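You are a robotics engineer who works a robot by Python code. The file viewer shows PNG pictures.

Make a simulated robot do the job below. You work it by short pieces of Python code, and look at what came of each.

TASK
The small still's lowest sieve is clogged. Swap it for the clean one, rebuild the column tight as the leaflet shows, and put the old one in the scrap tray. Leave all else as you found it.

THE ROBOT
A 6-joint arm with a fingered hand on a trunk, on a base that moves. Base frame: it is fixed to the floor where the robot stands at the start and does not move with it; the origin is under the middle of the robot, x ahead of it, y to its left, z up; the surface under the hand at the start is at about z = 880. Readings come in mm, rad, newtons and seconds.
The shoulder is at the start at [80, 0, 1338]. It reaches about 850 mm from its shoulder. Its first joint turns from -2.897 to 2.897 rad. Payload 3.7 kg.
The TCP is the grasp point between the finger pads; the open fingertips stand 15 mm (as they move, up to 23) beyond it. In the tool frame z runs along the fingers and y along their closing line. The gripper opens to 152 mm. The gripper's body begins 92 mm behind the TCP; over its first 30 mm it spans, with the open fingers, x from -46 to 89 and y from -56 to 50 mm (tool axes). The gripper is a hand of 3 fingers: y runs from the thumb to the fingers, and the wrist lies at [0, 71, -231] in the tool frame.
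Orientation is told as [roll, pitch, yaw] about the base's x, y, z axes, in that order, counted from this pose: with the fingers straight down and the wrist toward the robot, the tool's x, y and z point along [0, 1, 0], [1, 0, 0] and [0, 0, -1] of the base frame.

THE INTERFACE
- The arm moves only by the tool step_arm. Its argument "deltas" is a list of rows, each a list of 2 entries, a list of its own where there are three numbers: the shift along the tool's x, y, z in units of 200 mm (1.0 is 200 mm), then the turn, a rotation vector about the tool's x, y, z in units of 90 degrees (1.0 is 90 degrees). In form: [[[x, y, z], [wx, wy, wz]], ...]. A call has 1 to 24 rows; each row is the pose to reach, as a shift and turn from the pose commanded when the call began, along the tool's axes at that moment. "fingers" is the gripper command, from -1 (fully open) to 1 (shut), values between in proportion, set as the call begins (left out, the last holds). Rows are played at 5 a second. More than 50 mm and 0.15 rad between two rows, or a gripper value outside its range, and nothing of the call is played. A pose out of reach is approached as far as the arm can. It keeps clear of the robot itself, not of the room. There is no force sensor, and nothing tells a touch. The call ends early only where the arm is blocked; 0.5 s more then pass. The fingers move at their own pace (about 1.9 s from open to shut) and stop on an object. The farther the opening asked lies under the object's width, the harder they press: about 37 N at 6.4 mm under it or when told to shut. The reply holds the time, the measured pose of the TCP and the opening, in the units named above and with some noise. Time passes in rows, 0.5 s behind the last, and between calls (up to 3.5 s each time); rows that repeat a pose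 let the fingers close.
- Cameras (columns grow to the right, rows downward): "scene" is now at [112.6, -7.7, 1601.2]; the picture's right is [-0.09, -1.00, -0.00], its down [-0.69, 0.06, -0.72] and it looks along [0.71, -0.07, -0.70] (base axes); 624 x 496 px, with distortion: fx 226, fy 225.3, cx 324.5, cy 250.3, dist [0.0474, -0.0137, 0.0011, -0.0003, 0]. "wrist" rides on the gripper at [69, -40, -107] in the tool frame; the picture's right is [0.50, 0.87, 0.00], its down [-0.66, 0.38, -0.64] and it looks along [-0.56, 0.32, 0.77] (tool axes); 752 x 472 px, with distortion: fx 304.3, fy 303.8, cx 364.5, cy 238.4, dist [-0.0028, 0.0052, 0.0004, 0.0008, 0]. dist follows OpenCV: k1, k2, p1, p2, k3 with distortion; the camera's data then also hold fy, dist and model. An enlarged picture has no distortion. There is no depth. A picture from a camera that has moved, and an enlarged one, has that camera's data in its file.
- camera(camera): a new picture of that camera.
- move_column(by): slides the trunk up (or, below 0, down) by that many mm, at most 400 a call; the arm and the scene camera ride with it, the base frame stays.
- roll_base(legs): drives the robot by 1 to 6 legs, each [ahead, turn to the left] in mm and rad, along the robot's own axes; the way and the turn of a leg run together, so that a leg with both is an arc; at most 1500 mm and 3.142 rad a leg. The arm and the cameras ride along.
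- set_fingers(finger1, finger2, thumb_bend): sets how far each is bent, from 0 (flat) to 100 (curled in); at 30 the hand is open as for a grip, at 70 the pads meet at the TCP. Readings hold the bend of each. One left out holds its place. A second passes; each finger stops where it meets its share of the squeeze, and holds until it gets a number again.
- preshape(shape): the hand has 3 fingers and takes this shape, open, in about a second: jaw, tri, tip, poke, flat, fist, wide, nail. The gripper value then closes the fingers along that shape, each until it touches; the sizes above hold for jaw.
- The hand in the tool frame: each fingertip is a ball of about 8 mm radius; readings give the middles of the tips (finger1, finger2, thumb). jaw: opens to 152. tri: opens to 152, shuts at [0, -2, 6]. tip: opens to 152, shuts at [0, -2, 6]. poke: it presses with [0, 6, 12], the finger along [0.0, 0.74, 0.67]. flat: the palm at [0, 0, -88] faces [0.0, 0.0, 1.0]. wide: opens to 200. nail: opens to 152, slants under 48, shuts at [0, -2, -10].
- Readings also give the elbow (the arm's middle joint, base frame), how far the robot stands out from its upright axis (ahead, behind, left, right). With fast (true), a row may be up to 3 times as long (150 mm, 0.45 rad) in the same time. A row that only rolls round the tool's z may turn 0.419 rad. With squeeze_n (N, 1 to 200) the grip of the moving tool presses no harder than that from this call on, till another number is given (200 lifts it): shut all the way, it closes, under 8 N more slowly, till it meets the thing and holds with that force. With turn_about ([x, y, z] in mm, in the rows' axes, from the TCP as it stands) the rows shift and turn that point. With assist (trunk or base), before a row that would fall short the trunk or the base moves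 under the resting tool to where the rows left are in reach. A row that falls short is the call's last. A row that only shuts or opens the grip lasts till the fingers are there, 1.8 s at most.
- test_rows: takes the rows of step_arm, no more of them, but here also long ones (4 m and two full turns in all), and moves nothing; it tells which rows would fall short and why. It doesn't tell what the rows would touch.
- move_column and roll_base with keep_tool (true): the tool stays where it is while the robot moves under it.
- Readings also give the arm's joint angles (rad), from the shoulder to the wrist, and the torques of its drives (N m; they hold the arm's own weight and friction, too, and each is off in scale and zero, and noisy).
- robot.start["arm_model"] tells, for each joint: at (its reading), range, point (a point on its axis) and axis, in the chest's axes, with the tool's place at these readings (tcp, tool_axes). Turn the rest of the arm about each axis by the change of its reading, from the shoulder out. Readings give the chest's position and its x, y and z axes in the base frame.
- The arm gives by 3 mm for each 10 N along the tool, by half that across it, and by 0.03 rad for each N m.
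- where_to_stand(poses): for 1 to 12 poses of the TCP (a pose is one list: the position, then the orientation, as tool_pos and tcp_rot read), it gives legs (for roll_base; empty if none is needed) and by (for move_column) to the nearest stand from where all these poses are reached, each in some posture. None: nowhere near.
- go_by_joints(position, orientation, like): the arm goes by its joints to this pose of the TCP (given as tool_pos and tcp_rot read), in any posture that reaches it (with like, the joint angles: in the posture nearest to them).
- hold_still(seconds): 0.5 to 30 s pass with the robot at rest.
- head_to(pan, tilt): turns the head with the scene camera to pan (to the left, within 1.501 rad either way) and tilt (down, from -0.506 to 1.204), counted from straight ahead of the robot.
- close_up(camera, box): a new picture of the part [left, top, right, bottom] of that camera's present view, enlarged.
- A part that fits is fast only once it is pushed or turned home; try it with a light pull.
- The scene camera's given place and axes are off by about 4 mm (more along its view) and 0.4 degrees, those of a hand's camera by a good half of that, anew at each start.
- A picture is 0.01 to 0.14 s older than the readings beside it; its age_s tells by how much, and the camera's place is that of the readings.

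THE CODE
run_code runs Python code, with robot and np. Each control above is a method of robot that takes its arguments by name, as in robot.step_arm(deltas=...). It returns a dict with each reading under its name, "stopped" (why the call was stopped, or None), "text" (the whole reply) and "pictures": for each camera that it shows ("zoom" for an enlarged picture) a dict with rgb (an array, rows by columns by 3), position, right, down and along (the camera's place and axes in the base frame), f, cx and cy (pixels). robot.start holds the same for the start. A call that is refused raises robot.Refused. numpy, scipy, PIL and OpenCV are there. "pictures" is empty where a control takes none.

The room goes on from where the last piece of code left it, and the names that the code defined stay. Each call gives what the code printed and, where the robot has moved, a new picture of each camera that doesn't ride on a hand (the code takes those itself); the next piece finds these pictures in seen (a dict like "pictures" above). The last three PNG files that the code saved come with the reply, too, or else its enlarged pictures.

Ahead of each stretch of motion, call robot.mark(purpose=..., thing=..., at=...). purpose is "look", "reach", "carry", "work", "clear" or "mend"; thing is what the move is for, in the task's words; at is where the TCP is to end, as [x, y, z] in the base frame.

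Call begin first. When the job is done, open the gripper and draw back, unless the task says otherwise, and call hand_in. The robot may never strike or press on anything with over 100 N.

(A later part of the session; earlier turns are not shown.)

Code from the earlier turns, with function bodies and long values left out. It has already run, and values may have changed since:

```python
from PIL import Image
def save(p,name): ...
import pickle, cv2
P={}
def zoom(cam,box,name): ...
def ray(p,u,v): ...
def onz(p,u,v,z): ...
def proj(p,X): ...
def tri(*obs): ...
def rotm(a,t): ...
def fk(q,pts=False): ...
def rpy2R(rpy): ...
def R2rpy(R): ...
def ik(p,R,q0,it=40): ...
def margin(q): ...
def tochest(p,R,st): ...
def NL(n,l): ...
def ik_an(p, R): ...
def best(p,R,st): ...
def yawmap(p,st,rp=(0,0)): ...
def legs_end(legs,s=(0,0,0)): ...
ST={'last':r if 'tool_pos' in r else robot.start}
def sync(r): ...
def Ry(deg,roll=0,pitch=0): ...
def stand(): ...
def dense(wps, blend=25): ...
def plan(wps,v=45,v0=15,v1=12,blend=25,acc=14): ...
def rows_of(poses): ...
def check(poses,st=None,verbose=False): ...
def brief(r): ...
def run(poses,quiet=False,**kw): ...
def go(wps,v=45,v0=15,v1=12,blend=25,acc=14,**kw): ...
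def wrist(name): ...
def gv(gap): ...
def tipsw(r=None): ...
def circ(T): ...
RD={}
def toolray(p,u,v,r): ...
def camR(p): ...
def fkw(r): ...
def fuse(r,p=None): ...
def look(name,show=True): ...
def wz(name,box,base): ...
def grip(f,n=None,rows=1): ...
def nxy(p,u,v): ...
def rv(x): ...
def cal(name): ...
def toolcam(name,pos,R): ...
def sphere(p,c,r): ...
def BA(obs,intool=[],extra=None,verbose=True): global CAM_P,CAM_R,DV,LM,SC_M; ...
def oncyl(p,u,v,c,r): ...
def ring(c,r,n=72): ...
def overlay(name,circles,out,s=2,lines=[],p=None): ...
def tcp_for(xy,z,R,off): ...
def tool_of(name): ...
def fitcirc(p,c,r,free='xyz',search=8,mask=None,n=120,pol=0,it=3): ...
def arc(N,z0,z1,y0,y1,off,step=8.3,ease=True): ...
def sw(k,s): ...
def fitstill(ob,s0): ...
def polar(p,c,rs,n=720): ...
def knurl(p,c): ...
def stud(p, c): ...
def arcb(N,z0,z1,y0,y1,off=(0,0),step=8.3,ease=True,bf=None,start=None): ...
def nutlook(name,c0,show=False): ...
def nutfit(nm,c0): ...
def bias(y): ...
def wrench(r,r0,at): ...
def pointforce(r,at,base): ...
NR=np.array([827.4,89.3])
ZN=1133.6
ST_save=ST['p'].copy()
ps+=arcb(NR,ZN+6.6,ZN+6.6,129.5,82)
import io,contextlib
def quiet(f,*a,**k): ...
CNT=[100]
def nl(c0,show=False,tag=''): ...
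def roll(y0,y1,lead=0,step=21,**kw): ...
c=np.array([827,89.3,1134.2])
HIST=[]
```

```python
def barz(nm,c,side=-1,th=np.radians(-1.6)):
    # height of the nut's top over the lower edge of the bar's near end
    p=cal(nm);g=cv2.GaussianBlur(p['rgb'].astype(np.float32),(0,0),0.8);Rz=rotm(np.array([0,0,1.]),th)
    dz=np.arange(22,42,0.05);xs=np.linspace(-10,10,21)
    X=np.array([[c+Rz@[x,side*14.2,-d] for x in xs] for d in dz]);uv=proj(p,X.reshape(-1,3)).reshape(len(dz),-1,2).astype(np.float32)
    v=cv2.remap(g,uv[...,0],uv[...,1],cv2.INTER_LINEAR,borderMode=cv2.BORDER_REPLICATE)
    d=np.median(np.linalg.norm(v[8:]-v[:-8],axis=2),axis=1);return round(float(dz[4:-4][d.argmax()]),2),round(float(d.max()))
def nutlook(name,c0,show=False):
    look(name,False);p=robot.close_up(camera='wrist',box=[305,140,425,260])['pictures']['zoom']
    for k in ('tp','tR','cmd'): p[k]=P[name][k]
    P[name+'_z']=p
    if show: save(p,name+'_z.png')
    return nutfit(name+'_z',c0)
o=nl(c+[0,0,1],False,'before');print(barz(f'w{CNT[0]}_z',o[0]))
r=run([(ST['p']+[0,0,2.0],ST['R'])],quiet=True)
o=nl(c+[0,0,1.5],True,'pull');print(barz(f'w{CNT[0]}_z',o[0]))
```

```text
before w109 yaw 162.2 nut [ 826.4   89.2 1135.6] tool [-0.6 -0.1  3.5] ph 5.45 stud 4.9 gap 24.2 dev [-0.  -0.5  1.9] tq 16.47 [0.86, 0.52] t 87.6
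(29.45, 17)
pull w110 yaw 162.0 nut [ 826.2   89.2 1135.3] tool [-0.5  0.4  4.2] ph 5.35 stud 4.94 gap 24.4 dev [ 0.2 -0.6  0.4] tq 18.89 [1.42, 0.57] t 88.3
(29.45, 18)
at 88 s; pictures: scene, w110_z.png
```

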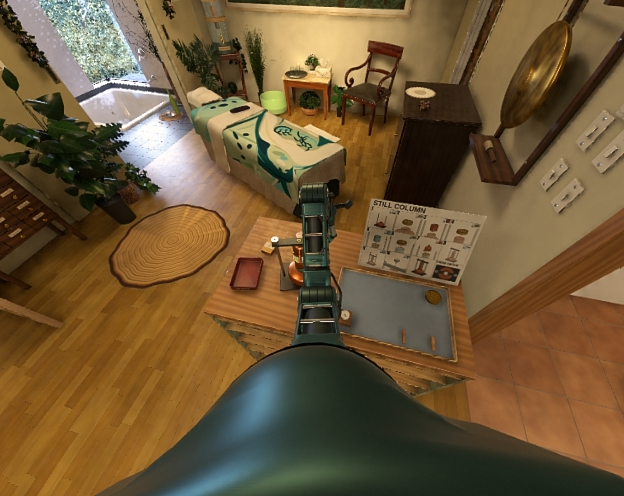

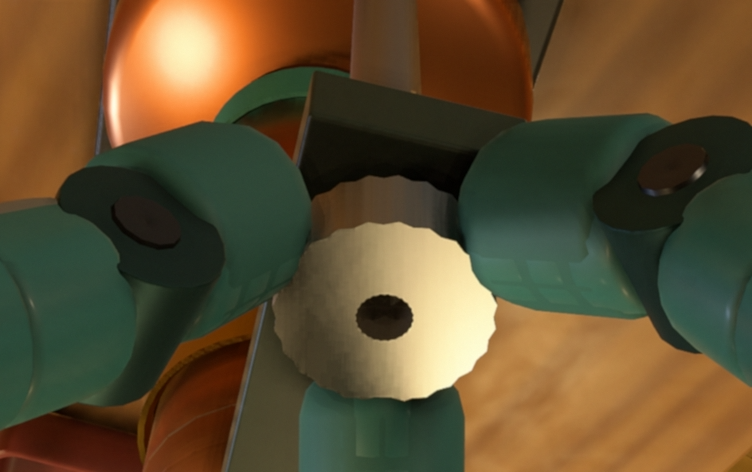

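```python
c=np.array([826.7,89.3,1135.6])
for i in range(5):
    r=roll(162,78,lead=2,fingers=gv(34))
    r=roll(78,162,lead=4,fingers=gv(23));o=nl(c,i==4,tag=f'end{i}');HIST.append(o);print('   bar',barz(f'w{CNT[0]}_z',o[0]))
    if np.abs(o[1][:2]).max()>3 or not 2<o[1][2]<8: break
```

```text
end0 w111 yaw 162.4 nut [ 826.8   89.4 1136.3] tool [-0.4 -0.2  5. ] ph 4.26 stud 5.13 gap 26.4 dev [ 0.3 -0.2  2.1] tq 19.24 [1.31, 0.52] t 93.5
   bar (29.4, 17)
end1 w112 yaw 162.1 nut [ 826.8   89.5 1136.1] tool [-0.6 -0.2  4.3] ph 3.3 stud 5.45 gap 28.4 dev [ 0.2 -0.3  1.3] tq 17.39 [0.65, 0.62] t 98.4
   bar (29.8, 19)
end2 w113 yaw 162.5 nut [ 826.5   89.5 1135.2] tool [ 0.4 -2.   4.3] ph 9.42 stud 6.83 gap 27.6 dev [-1.6  1.2  0.3] tq 18.93 [1.81, 0.27] t 102.5
   bar (29.8, 17)
end3 w114 yaw 162.4 nut [ 826.8   89.2 1135.9] tool [-0.9 -0.7  3.8] ph 0.29 stud 6.92 gap 29.6 dev [-0.5 -0.6  0.5] tq 19.76 [1.8, 0.68] t 107.2
   bar (30.5, 19)
end4 w115 yaw 162.7 nut [ 826.7   89.9 1137.1] tool [-0.7 -0.9  3.8] ph 9.91 stud 7.03 gap 31.8 dev [-0.7  0.3  1.7] tq 19.69 [1.53, 0.4] t 111.6
   bar (30.5, 18)
at 112 s; pictures: scene, w115_z.png
```

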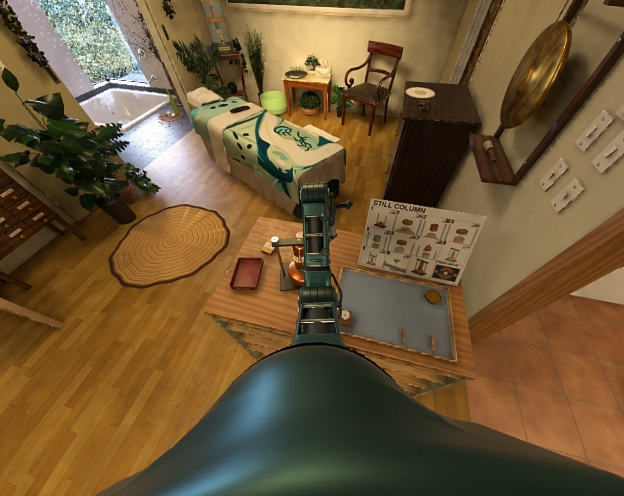

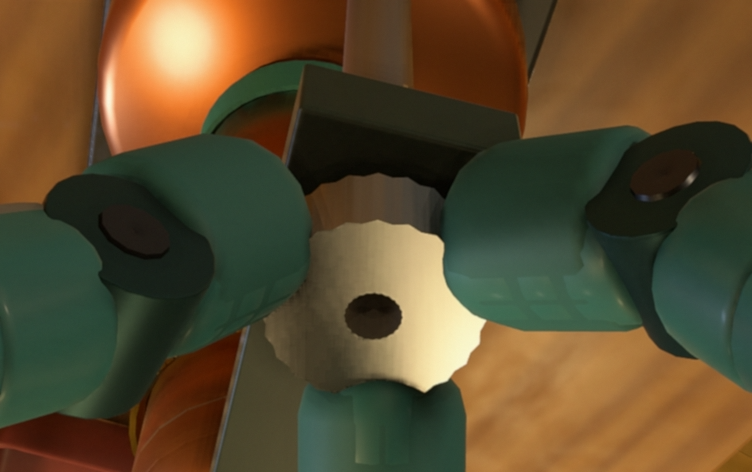

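```python
print([RD[f'w{k}']['fingertips'] for k in (111,113,115)])
r=run([(ST['p']+[0,0,1.3],ST['R'])],quiet=True)
o=nl(c+[0,0,1.5],True,'pull');print(barz(f'w{CNT[0]}_z',o[0]),r['fingertips'])
```

```text
[[[14.9, 9.4, 4.2], [-15.5, 9.4, 4.2], [-0.2, -18.2, 4.3]], [[15.0, 9.3, 3.7], [-12.8, 8.2, 4.1], [0.3, -19.9, 3.8]], [[14.2, 8.0, 3.8], [-13.6, 7.4, 3.0], [-0.6, -18.4, 1.7]]]
pull w116 yaw 162.7 nut [ 826.4   90.  1136.8] tool [-0.8 -1.   4. ] ph 10.43 stud 7.01 gap 31.8 dev [-1.1  0.3  0.3] tq 20.32 [1.35, 0.39] t 112.0
(30.45, 18) [[14.2, 8.0, 3.8], [-13.6, 7.4, 3.0], [-1.0, -19.3, 2.7]]
at 112 s; pictures: scene, w116_z.png
```

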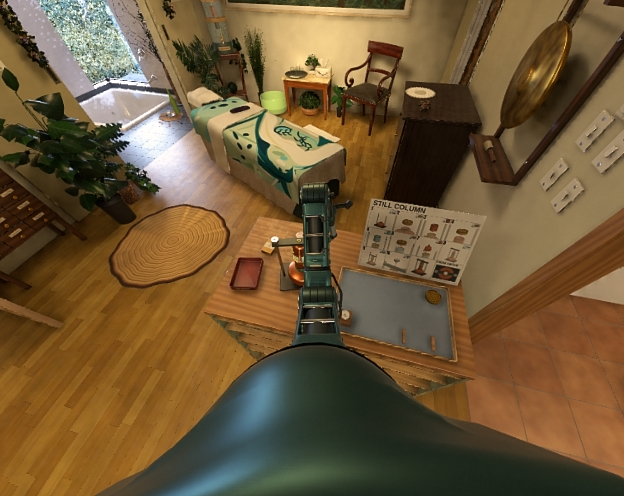

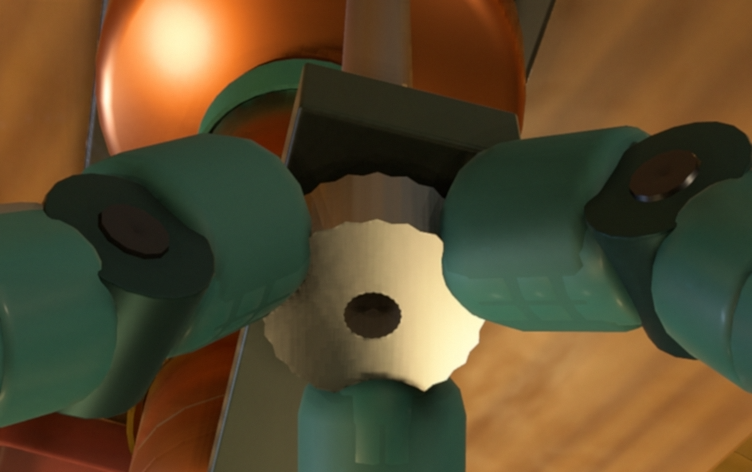

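```python
r=run([(ST['p']+[0,0,-2.0],ST['R'])]*2,quiet=True,fingers=gv(34))
c=np.array([826.7,89.5,1137.0])
def cycle(c,y0,y1,tag,show=False,g=23,lead=2,side=-1):
    roll(y1,y0,lead=lead,fingers=gv(34))
    r=roll(y0,y1,lead=4,fingers=gv(g));o=nl(c,show,tag=tag);b=barz(f'w{CNT[0]}_z',o[0],side);print('   bar',b,[t[2] for t in r['fingertips']]);return o,b[0]
for i in range(6):
    o,b=cycle(c,78,162,f'end{i}',i==5,g=23.5,lead=0 if i==0 else 2);c=0.5*c+0.5*o[0]
    if np.abs(o[1][:2]).max()>3 or not 0<o[1][2]<8: break
```

```text
end0 w117 yaw 162.3 nut [ 826.2   89.8 1137.1] tool [-0.4 -1.   3.5] ph 13.43 stud 6.9 gap 31.6 dev [-1.1  0.5  2.1] tq 19.7 [1.9, 0.46] t 116.5
   bar (30.25, 18) [2.7, 3.3, 1.8]
end1 w118 yaw 162.0 nut [ 826.    89.6 1136.1] tool [ 1.1 -2.6  3.4] ph 7.51 stud 7.07 gap 32.6 dev [-2.4  2.2  1.1] tq 17.07 [1.83, 0.15] t 120.5
   bar (30.45, 16) [4.2, 3.4, 2.9]
end2 w119 yaw 161.7 nut [ 826.5   89.5 1136.6] tool [ 1.  -3.1  2.5] ph 4.27 stud 5.22 gap 31.6 dev [-2.4  2.2  0.6] tq 18.65 [1.53, 0.26] t 124.6
   bar (30.4, 17) [5.4, 2.3, 2.9]
at 125 s; pictures: scene, 231_zoom.png, 235_zoom.png, 239_zoom.png
```

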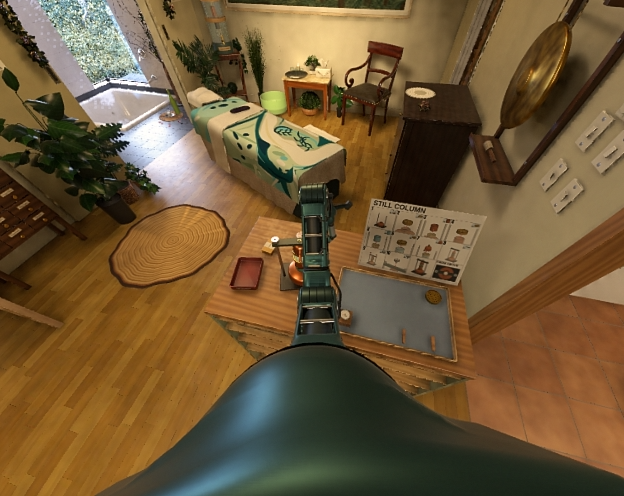

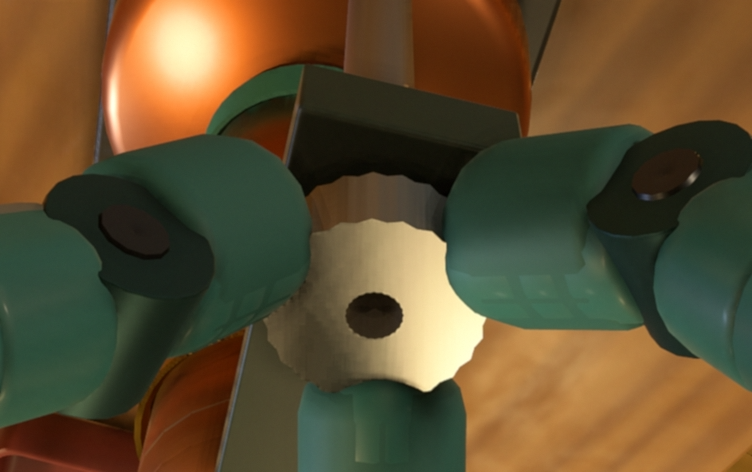

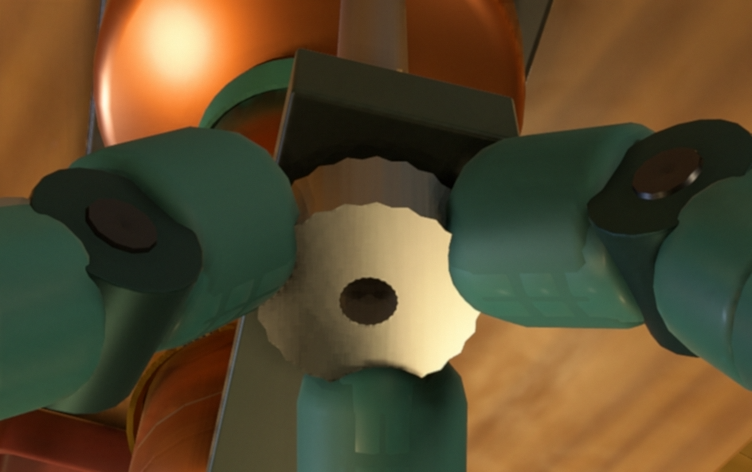

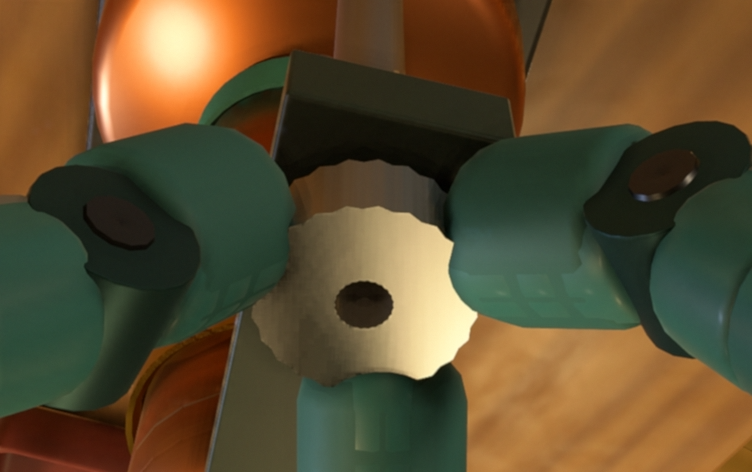

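```python
def bore(nm,c,gain=None):
    p=cal(nm);u,v=proj(p,c)[0];s=P[nm]['f']/1200
    M=np.array([[5/s,0,175-5*u/s],[0,5/s,175-5*v/s]]);im=cv2.warpAffine(P[nm]['rgb'],M,(350,350),flags=cv2.INTER_CUBIC).astype(float)
    m=np.median(im[200:240,140:210]);return np.clip(im*(70/m),0,255).astype(np.uint8)
ims=[]
for k in range(110,120):
    nm=f'w{k}_z';c_=quiet(nutfit,nm,np.array([826.5,89.5,1136.3]))[0];ims.append(bore(nm,c_))
Image.fromarray(np.vstack([np.hstack(ims[:5]),np.hstack(ims[5:])])).save('a.png')
for k in range(111,120): print(k,RD[f'w{k}']['bend'],RD[f'w{k}']['finger_gap'],RD[f'w{k}']['fingertips'])
```

```text
111 [66.0, 66.0, 63.0] 26.4 [[14.9, 9.4, 4.2], [-15.5, 9.4, 4.2], [-0.2, -18.2, 4.3]]
112 [66.0, 66.0, 63.0] 28.4 [[14.9, 9.3, 3.7], [-15.1, 9.2, 3.7], [-0.8, -18.3, 4.1]]
113 [66.0, 67.0, 62.0] 27.6 [[15.0, 9.3, 3.7], [-12.8, 8.2, 4.1], [0.3, -19.9, 3.8]]
114 [67.0, 67.0, 62.0] 29.6 [[15.5, 7.7, 3.2], [-14.4, 8.6, 4.2], [-0.9, -19.0, 3.1]]
115 [67.0, 67.0, 62.0] 31.8 [[14.2, 8.0, 3.8], [-13.6, 7.4, 3.0], [-0.6, -18.4, 1.7]]
116 [67.0, 67.0, 62.0] 31.8 [[14.2, 8.0, 3.8], [-13.6, 7.4, 3.0], [-1.0, -19.3, 2.7]]
117 [67.0, 67.0, 62.0] 31.6 [[15.7, 8.6, 2.7], [-14.7, 8.2, 3.3], [0.1, -18.8, 1.8]]
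118 [67.0, 68.0, 61.0] 32.6 [[13.9, 9.4, 4.2], [-11.5, 6.8, 3.4], [0.6, -19.9, 2.9]]
119 [67.0, 69.0, 61.0] 31.6 [[14.8, 7.8, 5.4], [-12.0, 7.0, 2.3], [-0.2, -21.3, 2.9]]
at 125 s; pictures: a.png
```

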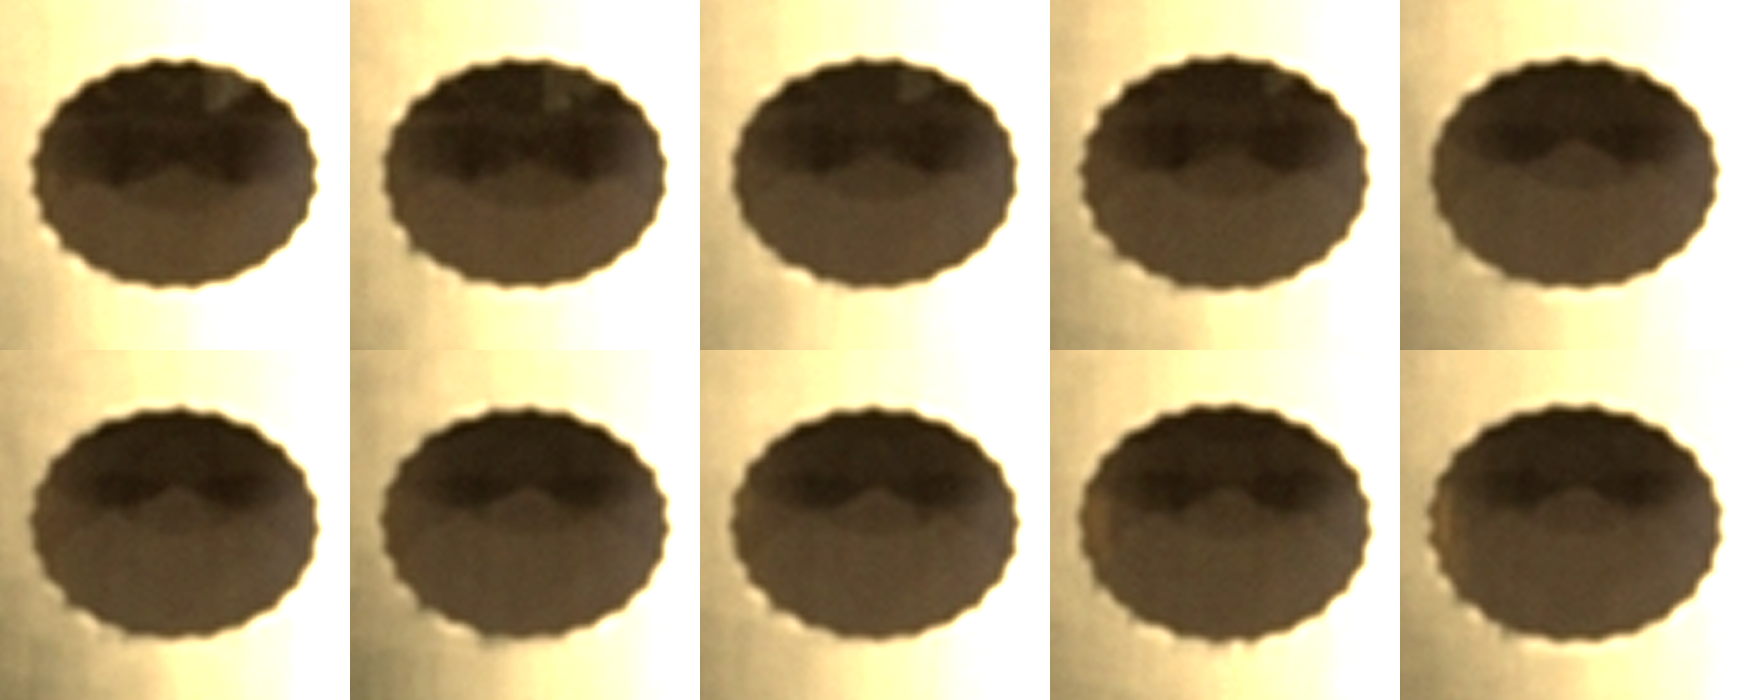

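```python
print(ST['p'],ST['last']['joint torques'])
r=run([(ST['p']+[-0.6,0.6,1.5],ST['R']),(ST['p']+[-1.0,1.0,3.5],ST['R'])],quiet=True)
o=nl(c+[0,0,1.5],True,'pull');print(barz(f'w{CNT[0]}_z',o[0]),r['fingertips'],r['joint torques'])
```

```text
[ 826.238   89.242 1138.474] [2.94, 18.65, 1.19, 4.93, -0.64, 1.53, 0.26]
pull w120 yaw 161.8 nut [ 826.5   89.7 1137.1] tool [ 1.  -3.1  2.9] ph 4.4 stud 5.27 gap 31.7 dev [-1.3  1.5 -2. ] tq 20.52 [1.55, 0.11] t 125.5
(30.4, 18) [[14.5, 8.1, 4.1], [-12.0, 7.0, 2.3], [-0.2, -21.3, 2.9]] [1.87, 20.52, 1.38, 7.15, -0.57, 1.55, 0.11]
at 126 s; pictures: scene, w120_z.png
```

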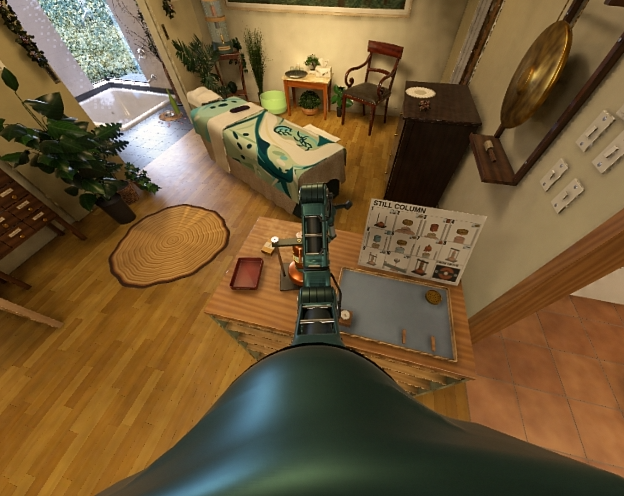

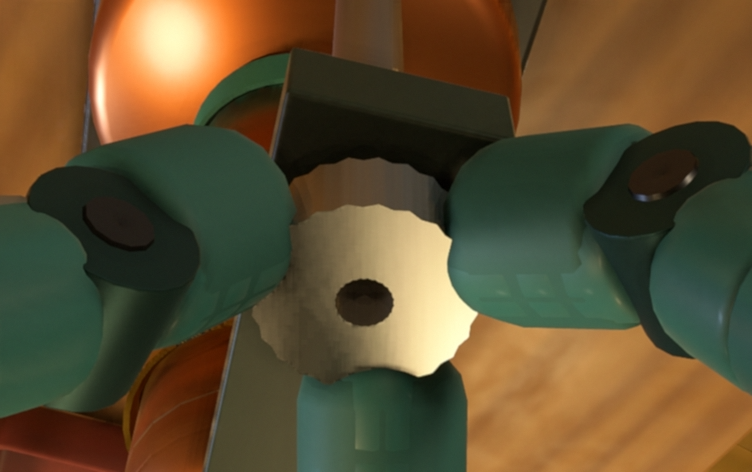

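```python
robot.mark(purpose='work',thing='right nut',at=[827,89,1141])
r=run([(np.array([826.0,89.6,1139.4]),ST['R'])]*4,fingers=gv(40))
o=nl(c,False,'open');print(barz(f'w{CNT[0]}_z',o[0]))
r=roll(162,78);o=nl(c,False,'back');print(r['fingertips'])
r=grip(gv(22));o=nl(c,False,'shut')
r=roll(78,162);o=nl(c,True,'end');print(barz(f'w{CNT[0]}_z',o[0]),r['fingertips'])
ims=[]
for k in range(CNT[0]-4,CNT[0]+1):
    nm=f'w{k}_z';c_=quiet(nutfit,nm,np.array([826.5,89.5,1136.3]))[0];ims.append(bore(nm,c_))
Image.fromarray(np.hstack(ims)).save('a.png')
```

```text
t 126.8 stopped None pos [826.0, 90.3, 1141.4] rot [  0.17   0.4  162.15] gap 35.5 bend [64.0, 65.0, 60.0] 
  tips [[18.7, 10.6, 3.0], [-16.5, 9.2, 3.5], [-0.1, -22.3, 3.2]] 
  q [0.082, 0.684, 0.0, 1.555, -0.155, -1.55, -2.957] tq [1.11, 17.26, 1.62, 4.92, -0.34, 0.72, 0.34] chest [208.9, 144.7, 1479.4]
open w121 yaw 162.1 nut [ 826.3   89.2 1136.6] tool [-0.  -0.7  4.9] ph 4.62 stud 4.87 gap 35.5 dev [-0.4 -0.2  2.1] tq 17.26 [0.72, 0.34] t 126.8
(30.45, 17)
back w122 yaw 77.9 nut [ 827.6   88.4 1137.3] tool [-0.4 -1.   4.2] ph 13.5 stud 6.76 gap 35.7 dev [ 1.4 -0.2  2. ] tq 18.65 [-0.19, 0.16] t 128.1
[[18.7, 9.8, 3.9], [-16.5, 9.2, 3.5], [0.0, -21.6, 3.1]]
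t 128.9 stopped None pos [824.5, 89.5, 1139.9] rot [-0.52 -0.11 78.32] gap 31.0 bend [67.0, 66.0, 62.0] 
  tips [[13.8, 7.7, 2.7], [-15.4, 9.0, 4.8], [-0.1, -18.7, 3.6]] 
  q [-0.014, 0.93, 0.0, 1.033, -0.763, -2.007, -1.662] tq [1.31, 19.43, 1.61, 5.37, -0.66, 0.03, 0.44] chest [209.9, 145.4, 1479.3]
shut w123 yaw 78.3 nut [ 827.3   88.7 1134.9] tool [-1.9 -0.9  5. ] ph 13.53 stud 6.78 gap 31.0 dev [-0.4  0.3  0.5] tq 19.43 [0.03, 0.44] t 128.9
end w124 yaw 162.3 nut [ 826.9   89.5 1136.5] tool [-1.1 -0.7  4.3] ph 14.27 stud 6.69 gap 29.5 dev [-0.1 -0.9  1.3] tq 17.82 [1.11, 0.4] t 130.2
(30.8, 18) [[14.2, 8.0, 3.8], [-15.8, 7.6, 3.9], [0.8, -17.6, 2.7]]
at 130 s; pictures: scene, w124_z.png, a.png
```

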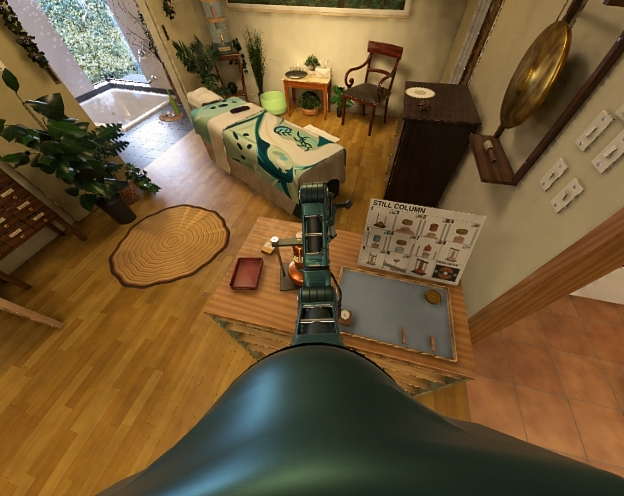

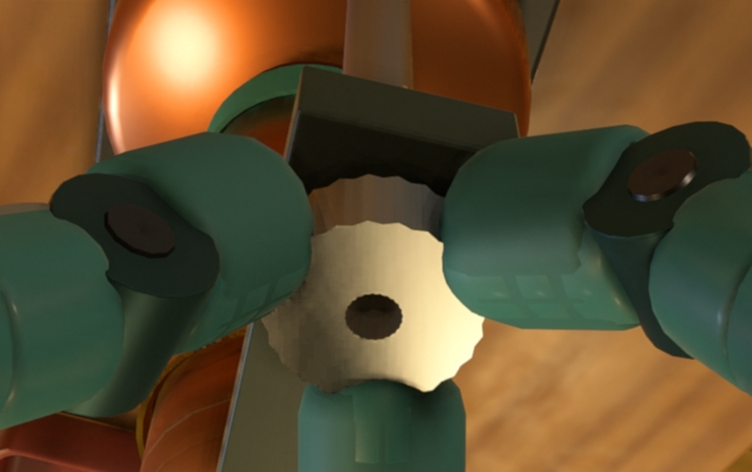

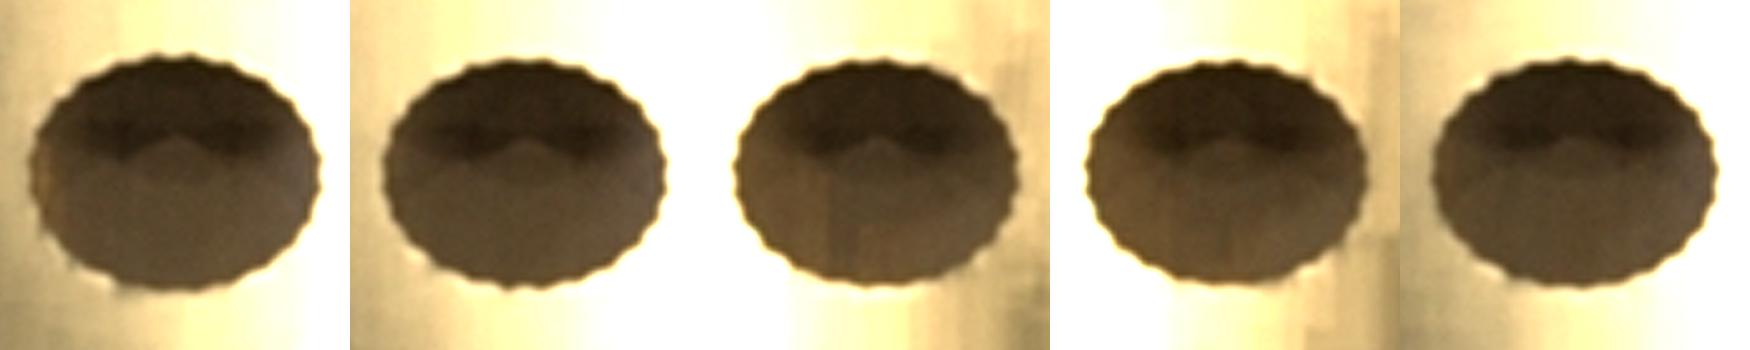

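```python
print(RD['w102']['fingertips'],RD['w102']['bend'])
r=grip(gv(52));print(circ(np.array(r['fingertips'])))
o=nl(c,True,'open');print(barz(f'w{CNT[0]}_z',o[0]))
```

```text
[[20.0, 11.3, 5.9], [-20.2, 12.0, 6.3], [-0.1, -24.9, 6.4]] [62.0, 62.0, 61.0]
t 131.6 stopped None pos [825.8, 89.1, 1140.2] rot [  0.06   0.46 161.98] gap 52.2 bend [57.0, 57.0, 56.0] 
  tips [[28.7, 16.8, 5.6], [-28.8, 16.5, 6.0], [0.1, -32.6, 6.2]] 
  q [0.08, 0.684, 0.0, 1.552, -0.159, -1.545, -2.951] tq [0.73, 16.44, 0.52, 4.95, -0.16, 0.59, 0.4] chest [209.6, 144.7, 1478.7]
(array([0.035, 0.417, 5.933]), 33.01682000090885)
open w125 yaw 162.0 nut [ 826.8   89.2 1137. ] tool [ 0.5 -0.1  3.5] ph 0.24 stud 6.87 gap 52.2 dev [0.9 0.1 1.2] tq 16.44 [0.59, 0.4] t 131.6
(30.45, 18)
at 132 s; pictures: scene, w125_z.png
```

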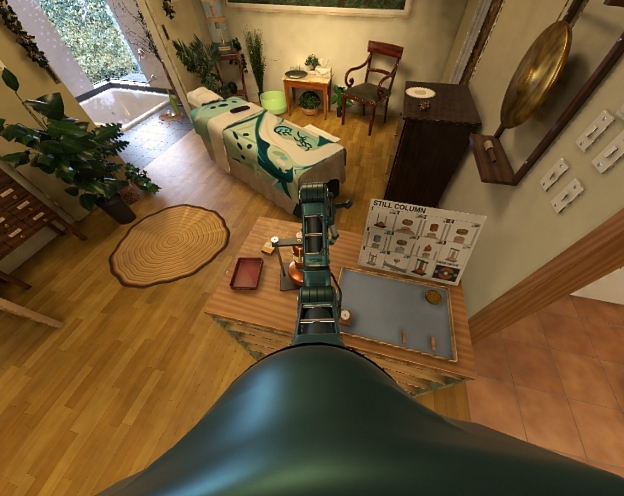

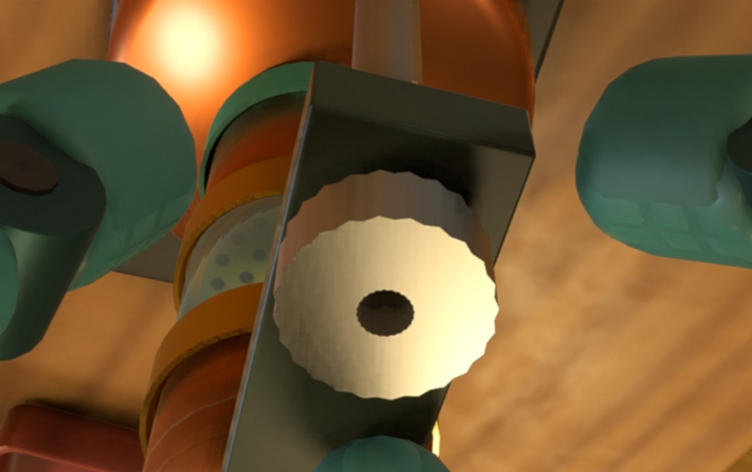

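```python
def cycle(c,y0,y1,tag,show=False,g=23,lead=2,side=-1,op=46):
    r=roll(y1,y0,lead=lead,fingers=gv(op));ro=circ(np.array(r['fingertips']))[1]
    if ro<26: raise RuntimeError(f'fingers did not open: {ro}')
    r=roll(y0,y1,lead=4,fingers=gv(g));o=nl(c,show,tag=tag);b=barz(f'w{CNT[0]}_z',o[0],side);print('   bar',b,'open r %.1f'%ro,[t[2] for t in r['fingertips']]);return o,b[0]
c=np.array([826.7,89.3,1137.0])
for i in range(5):
    o,b=cycle(c,79,162,f'end{i}',i==4,lead=0 if i==0 else 2);c=0.5*c+0.5*o[0]
    if np.abs(o[1][:2]).max()>3 or not 0<o[1][2]<8: break
```

```text
end0 w126 yaw 162.5 nut [ 827.1   89.1 1136.7] tool [-1.  -0.6  3.5] ph 10.76 stud 6.91 gap 28.9 dev [ 0.2 -1.2  0.8] tq 18.56 [1.09, 0.54] t 135.7
   bar (30.9, 17) open r 30.9 [3.5, 3.9, 3.6]
end1 w127 yaw 162.5 nut [ 825.9   89.8 1137.3] tool [-1.   0.1  3.4] ph 5.77 stud 4.98 gap 26.2 dev [-0.3 -0.7  1.4] tq 18.82 [1.17, 0.6] t 141.1
   bar (31.25, 19) open r 31.3 [4.5, 4.6, 5.1]
end2 w128 yaw 162.3 nut [ 826.8   89.7 1137.7] tool [-1.1  0.   3.1] ph 4.85 stud 4.79 gap 26.6 dev [ 0.4 -0.9  1.4] tq 17.28 [0.87, 0.7] t 146.5
   bar (33.15, 17) open r 31.0 [3.6, 4.3, 5.1]
end3 w129 yaw 162.4 nut [ 827.2   88.  1139.4] tool [ 1.5 -2.2  1.1] ph 9.1 stud 7.03 gap 28.4 dev [-0.4  0.5  1.1] tq 18.22 [1.98, 0.45] t 152.0
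   bar (30.85, 17) open r 31.2 [4.3, 3.4, 4.3]
end4 w130 yaw 162.5 nut [ 826.8   89.4 1139.2] tool [-0.2 -0.7  2.5] ph 1.0 stud 6.63 gap 27.2 dev [ 0.1 -0.2  2.3] tq 17.81 [0.83, 0.36] t 157.5
   bar (32.9, 18) open r 31.0 [3.7, 4.2, 4.9]
at 157 s; pictures: scene, w130_z.png
```

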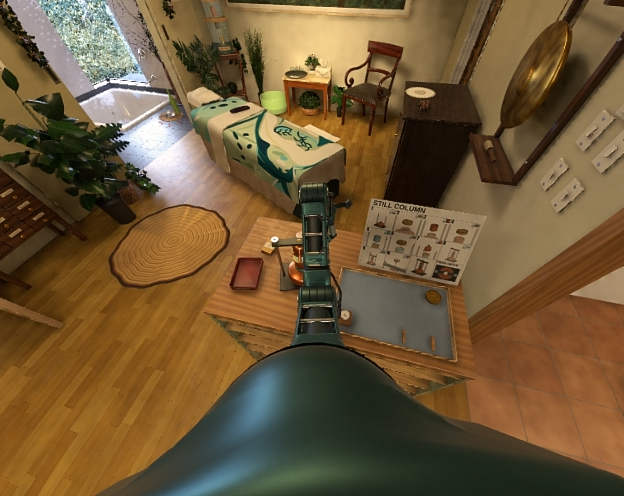

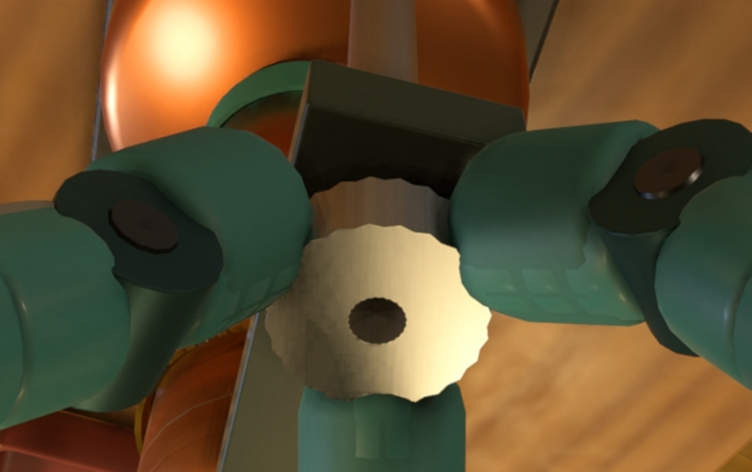

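```python
def pulltest(c,dz,side=-1):
    nm0=f'w{CNT[0]}';r0=ST['last']
    r=run([(ST['p']+[0,0,dz],ST['R'])],quiet=True);o=nl(c+[0,0,dz/2],False,'pull');nm=f'w{CNT[0]}'
    # how far the hand rose, from the shift of the pot and bar in the picture
    a=cv2.cvtColor(P[nm0+'_z']['rgb'],cv2.COLOR_RGB2GRAY).astype(np.float32);b=cv2.cvtColor(P[nm+'_z']['rgb'],cv2.COLOR_RGB2GRAY).astype(np.float32)
    t=a[40:125,285:470];m=cv2.matchTemplate(b[0:160,255:500],t,cv2.TM_CCOEFF_NORMED);v,u=np.unravel_index(m.argmax(),m.shape)
    print('   bar shift px',u-30,v-40,round(float(m.max()),2),'bar',barz(nm+'_z',o[0],side),'dtq',np.round(np.array(r['joint torques'])-r0['joint torques'],1)[[1,3]])
    return o,v-40
o,sh=pulltest(c,2.0)
if sh>-3:
    for i in range(4):
        o,b=cycle(c,79,162,f'end{i}',False);c=0.5*c+0.5*o[0]
        if np.abs(o[1][:2]).max()>3 or not 0<o[1][2]<8: break
    o,sh=pulltest(c,1.5)
save(P[f'w{CNT[0]}_z'],'a.png')
```

```text
pull w131 yaw 162.3 nut [ 826.7   89.6 1139.6] tool [-0.2 -0.7  3. ] ph 1.38 stud 6.54 gap 26.6 dev [-0.   0.   1.2] tq 18.4 [0.96, 0.45] t 158.2
   bar shift px 3 -3 0.98 bar (33.65, 16) dtq [0.6 0.1]
at 158 s; pictures: scene, a.png
```

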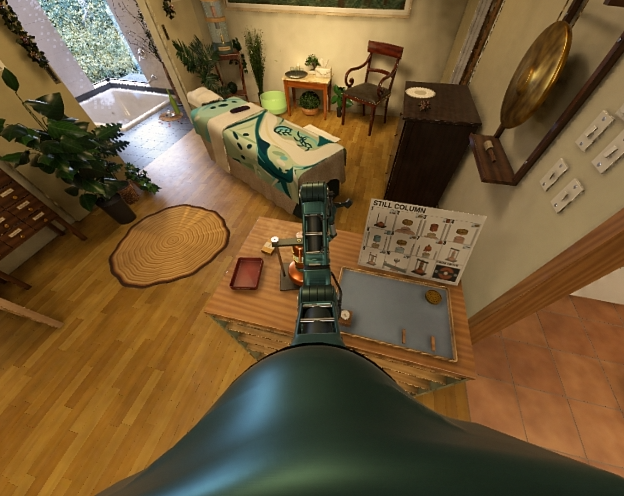

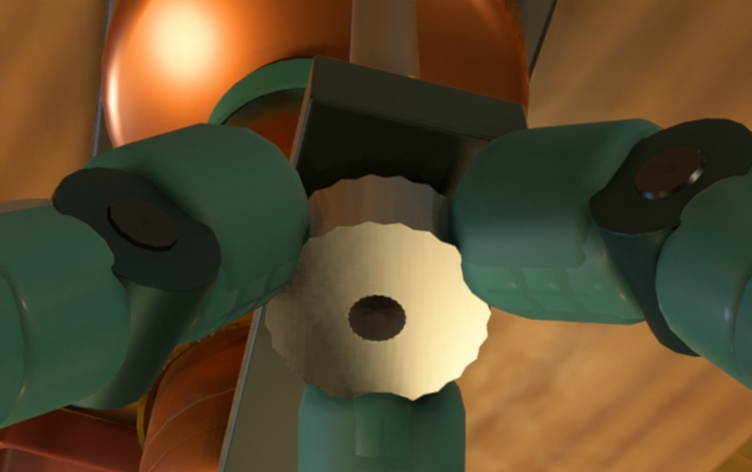

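```python
o,sh=pulltest(c+[0,0,1],3.0)
save(P[f'w{CNT[0]}_z'],'a.png')
```

```text
pull w132 yaw 162.3 nut [ 827.    88.8 1142. ] tool [-0.4 -0.6  3.4] ph 1.39 stud 6.64 gap 26.6 dev [ 0.3 -1.1  1. ] tq 17.83 [0.84, 0.32] t 158.9
   bar shift px 1 -6 0.96 bar (35.95, 16) dtq [-0.6  0.4]
at 159 s; pictures: scene, a.png
```

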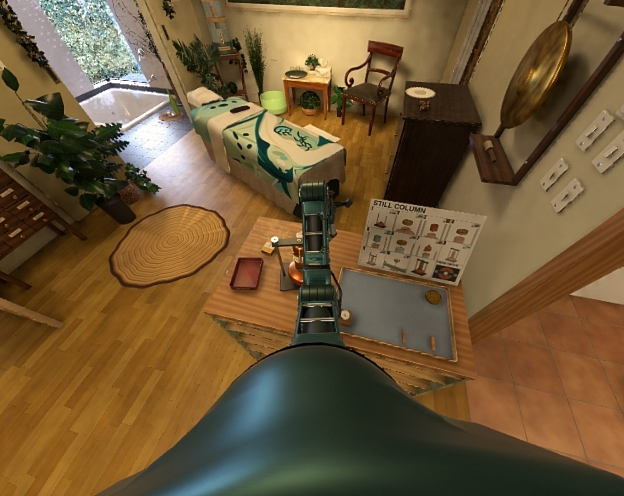

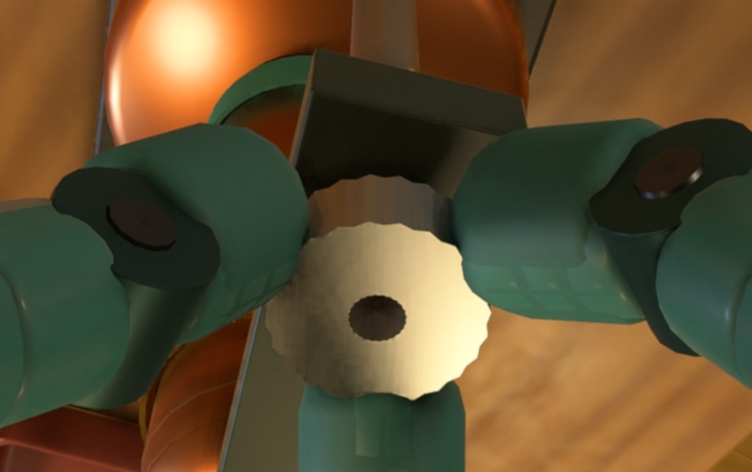

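```python
NRoff=o[1].copy();NR_cmd=ST['p'].copy()
SL={'nutR':NL(575,140),'nutL':NL(640,170)}
t=np.r_[SL['nutR'],902.0];R=Ry(115);p0=ST['p'].copy()
wps=[(p0+[0,0,26],Ry(161)),([745,40,1150],Ry(135)),([t[0]+5,t[1]+3,965],R),(t+[0,0,12],R)]
ps=plan(wps,blend=18,v0=6,acc=9,v1=6);print(check(ps))
if check(ps)>0.02:
    robot.mark(purpose='carry',thing='right nut',at=[float(t[0]),float(t[1]),903])
    r=run(ps)
    o=nl(np.r_[SL['nutR'],912],True,'over mat');save(P[f'w{CNT[0]}'],'a.png')
```

```text
0.049
t 162.6 stopped None pos [590.2, -55.5, 913.7] rot [ -0.11   0.17 115.11] gap 26.8 bend [66.0, 66.0, 63.0] 
  tips [[15.5, 8.9, 4.0], [-14.6, 7.8, 3.8], [-0.5, -19.0, 4.9]] 
  q [0.48, 0.012, 0.0, 1.714, -0.443, -1.175, -2.423] tq [0.61, 8.57, 0.96, 4.93, -0.43, 0.53, 0.49] chest [208.5, 145.2, 1479.3]
over mat w133 yaw 115.1 nut [590.3 -56.2 910.9] tool [-0.2 -1.   2.9] ph 13.59 stud 6.71 gap 26.8 dev [ 0.4 -1.  -0.2] tq 8.57 [0.53, 0.49] t 162.6
at 163 s; pictures: scene, w133_z.png, a.png
```

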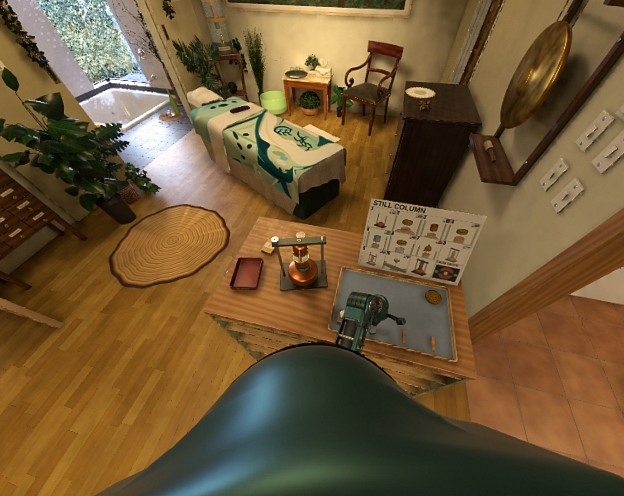

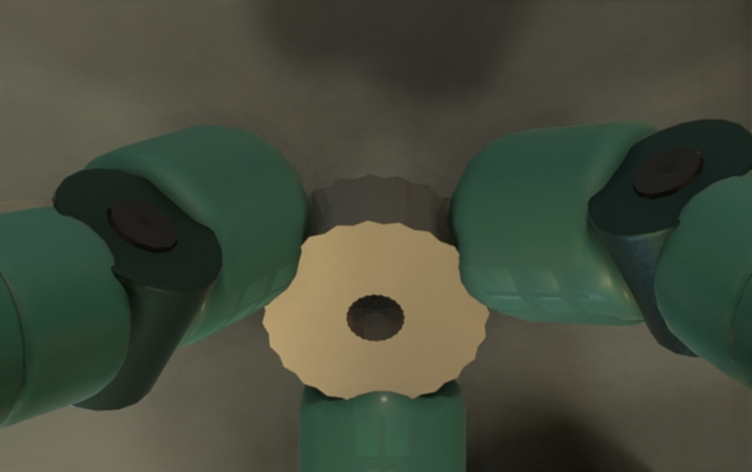

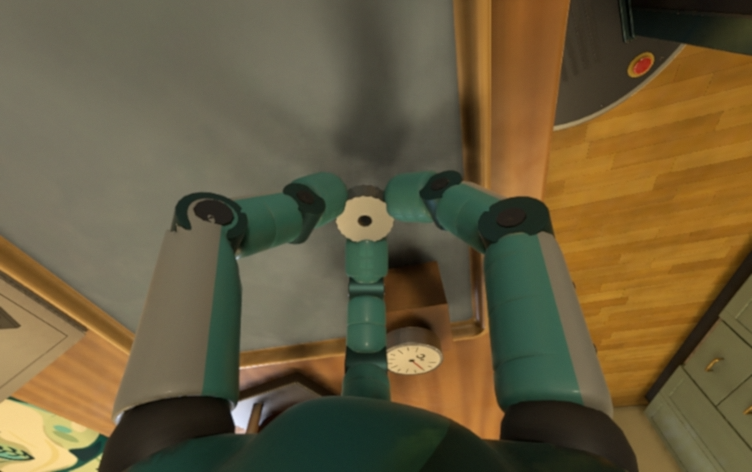

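```python
r=run([(ST['p']+[0,0,-6.5],R),(ST['p']+[0,0,-11],R)])
o=nl(np.r_[SL['nutR'],900],False,'down')
robot.mark(purpose='clear',thing='right nut',at=[590,-55,930])
r=grip(gv(46))
o=nl(np.r_[SL['nutR'],898],True,'released');NUTR_MAT=(o[0].copy(),ST['p'].copy(),o[1].copy())
```

```text
t 163.5 stopped None pos [589.1, -55.9, 903.9] rot [ -0.11   0.17 115.11] gap 26.8 bend [66.0, 66.0, 63.0] 
  tips [[15.5, 8.9, 4.0], [-14.6, 7.8, 3.8], [-0.5, -19.0, 4.9]] 
  q [0.478, 0.012, 0.0, 1.677, -0.45, -1.141, -2.405] tq [1.06, 9.3, 0.59, 5.09, -0.4, 0.48, 0.37] chest [208.6, 145.1, 1479.3]
down w134 yaw 115.1 nut [590.2 -56.4 901.5] tool [-0.1 -1.   2.8] ph 13.65 stud 6.56 gap 26.8 dev [ 0.4 -1.1  1.3] tq 9.3 [0.48, 0.37] t 163.5
t 165.0 stopped None pos [589.2, -55.9, 904.3] rot [ -0.11   0.17 115.11] gap 46.6 bend [58.0, 58.0, 58.0] 
  tips [[26.8, 15.1, 6.0], [-27.0, 15.9, 6.3], [-0.4, -31.0, 6.0]] 
  q [0.478, 0.012, 0.0, 1.677, -0.45, -1.141, -2.405] tq [0.88, 8.46, 1.35, 5.29, -0.35, 0.46, 0.41] chest [208.5, 145.2, 1479.3]
released w135 yaw 115.1 nut [590.1 -56.3 896.6] tool [-0.  -0.9  7.9] ph 11.8 stud 1.5 gap 46.6 dev [ 0.4 -1.   1.5] tq 8.46 [0.46, 0.41] t 165.0
at 165 s; pictures: scene, w135_z.png
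```

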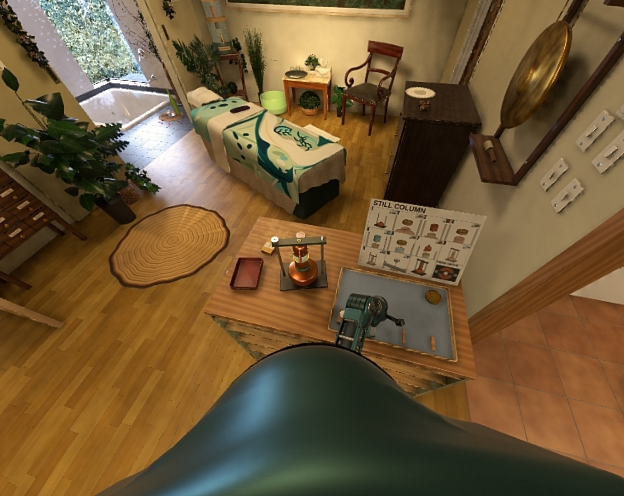

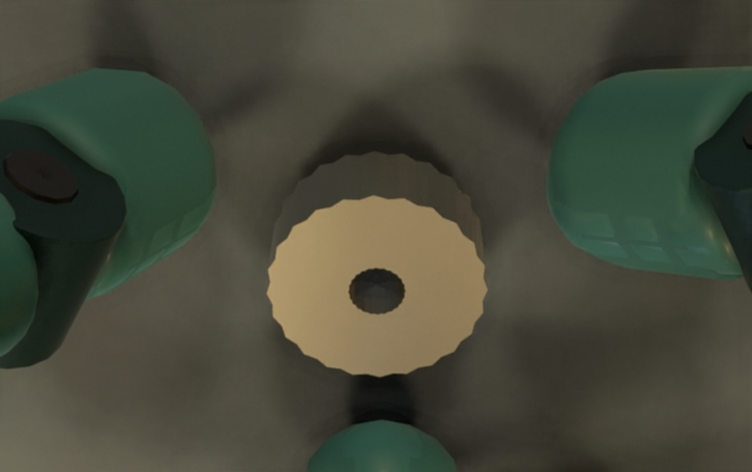

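```python
p=zoom('scene',[268,228,332,296],'s5_still');p=cal('s5_still')
x=fitcirc(p,[832,253.3,1133],12.76,'xy',search=8);print(x);NLf=x[0][:2]
p0=ST['p'].copy()
wps=[(p0+[0,0,45],Ry(115)),([740,120,1170],Ry(125)),([NLf[0]-0.7,NLf[1]-0.3,1172],Ry(100)),([NLf[0]-0.7,NLf[1]-0.3,1152],Ry(90))]
ps=plan(wps,blend=40,v1=5,acc=10);print(check(ps),check([([NLf[0],NLf[1],1139],Ry(90))]),check([([NLf[0],NLf[1],1139],Ry(178))]))
if check(ps)>0.015:
    robot.mark(purpose='reach',thing='left nut',at=[float(NLf[0]),float(NLf[1]),1139])
    r=run(ps)
    o=nl(np.r_[NLf,1133],True,'over nutL')
```

```text
(array([ 831.693,  253.142, 1133.   ,   12.76 ]), 0.23, 1.0)
-0.006 0.025 0.074
at 165 s; pictures: s5_still.png
```

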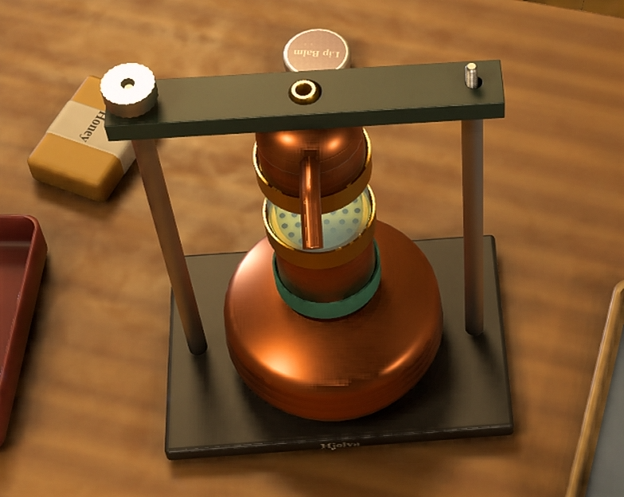

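```python
wps=[(p0+[0,0,45],Ry(115)),([750,130,1165],Ry(128)),([NLf[0]-0.7,NLf[1]-0.3,1170],Ry(106)),([NLf[0]-0.7,NLf[1]-0.3,1154],Ry(96))]
ps=plan(wps,blend=40,v1=5,acc=10);print(check(ps))
if check(ps)>0.015:
    robot.mark(purpose='reach',thing='left nut',at=[float(NLf[0]),float(NLf[1]),1139])
    r=run(ps)
    o=nl(np.r_[NLf,1133],True,'over nutL')
```

```text
0.026
t 168.6 stopped None pos [830.8, 254.5, 1155.4] rot [-0.11  0.34 96.03] gap 47.3 bend [58.0, 58.0, 58.0] 
  tips [[27.2, 16.1, 6.5], [-27.0, 15.9, 6.3], [-0.4, -31.0, 6.0]] 
  q [-0.312, 0.998, 0.0, 0.937, -0.761, -1.983, -1.655] tq [1.47, 19.7, 1.21, 5.19, -0.44, 0.06, 0.38] chest [210.0, 145.9, 1478.6]
over nutL w136 yaw 96.0 nut [ 831.9  253.4 1132.6] tool [-0.3  0.3 21.5] ph 13.52 stud 4.11 gap 47.3 dev [0.7 0.4 0.2] tq 19.7 [0.06, 0.38] t 168.6
at 169 s; pictures: scene, w136_z.png
```

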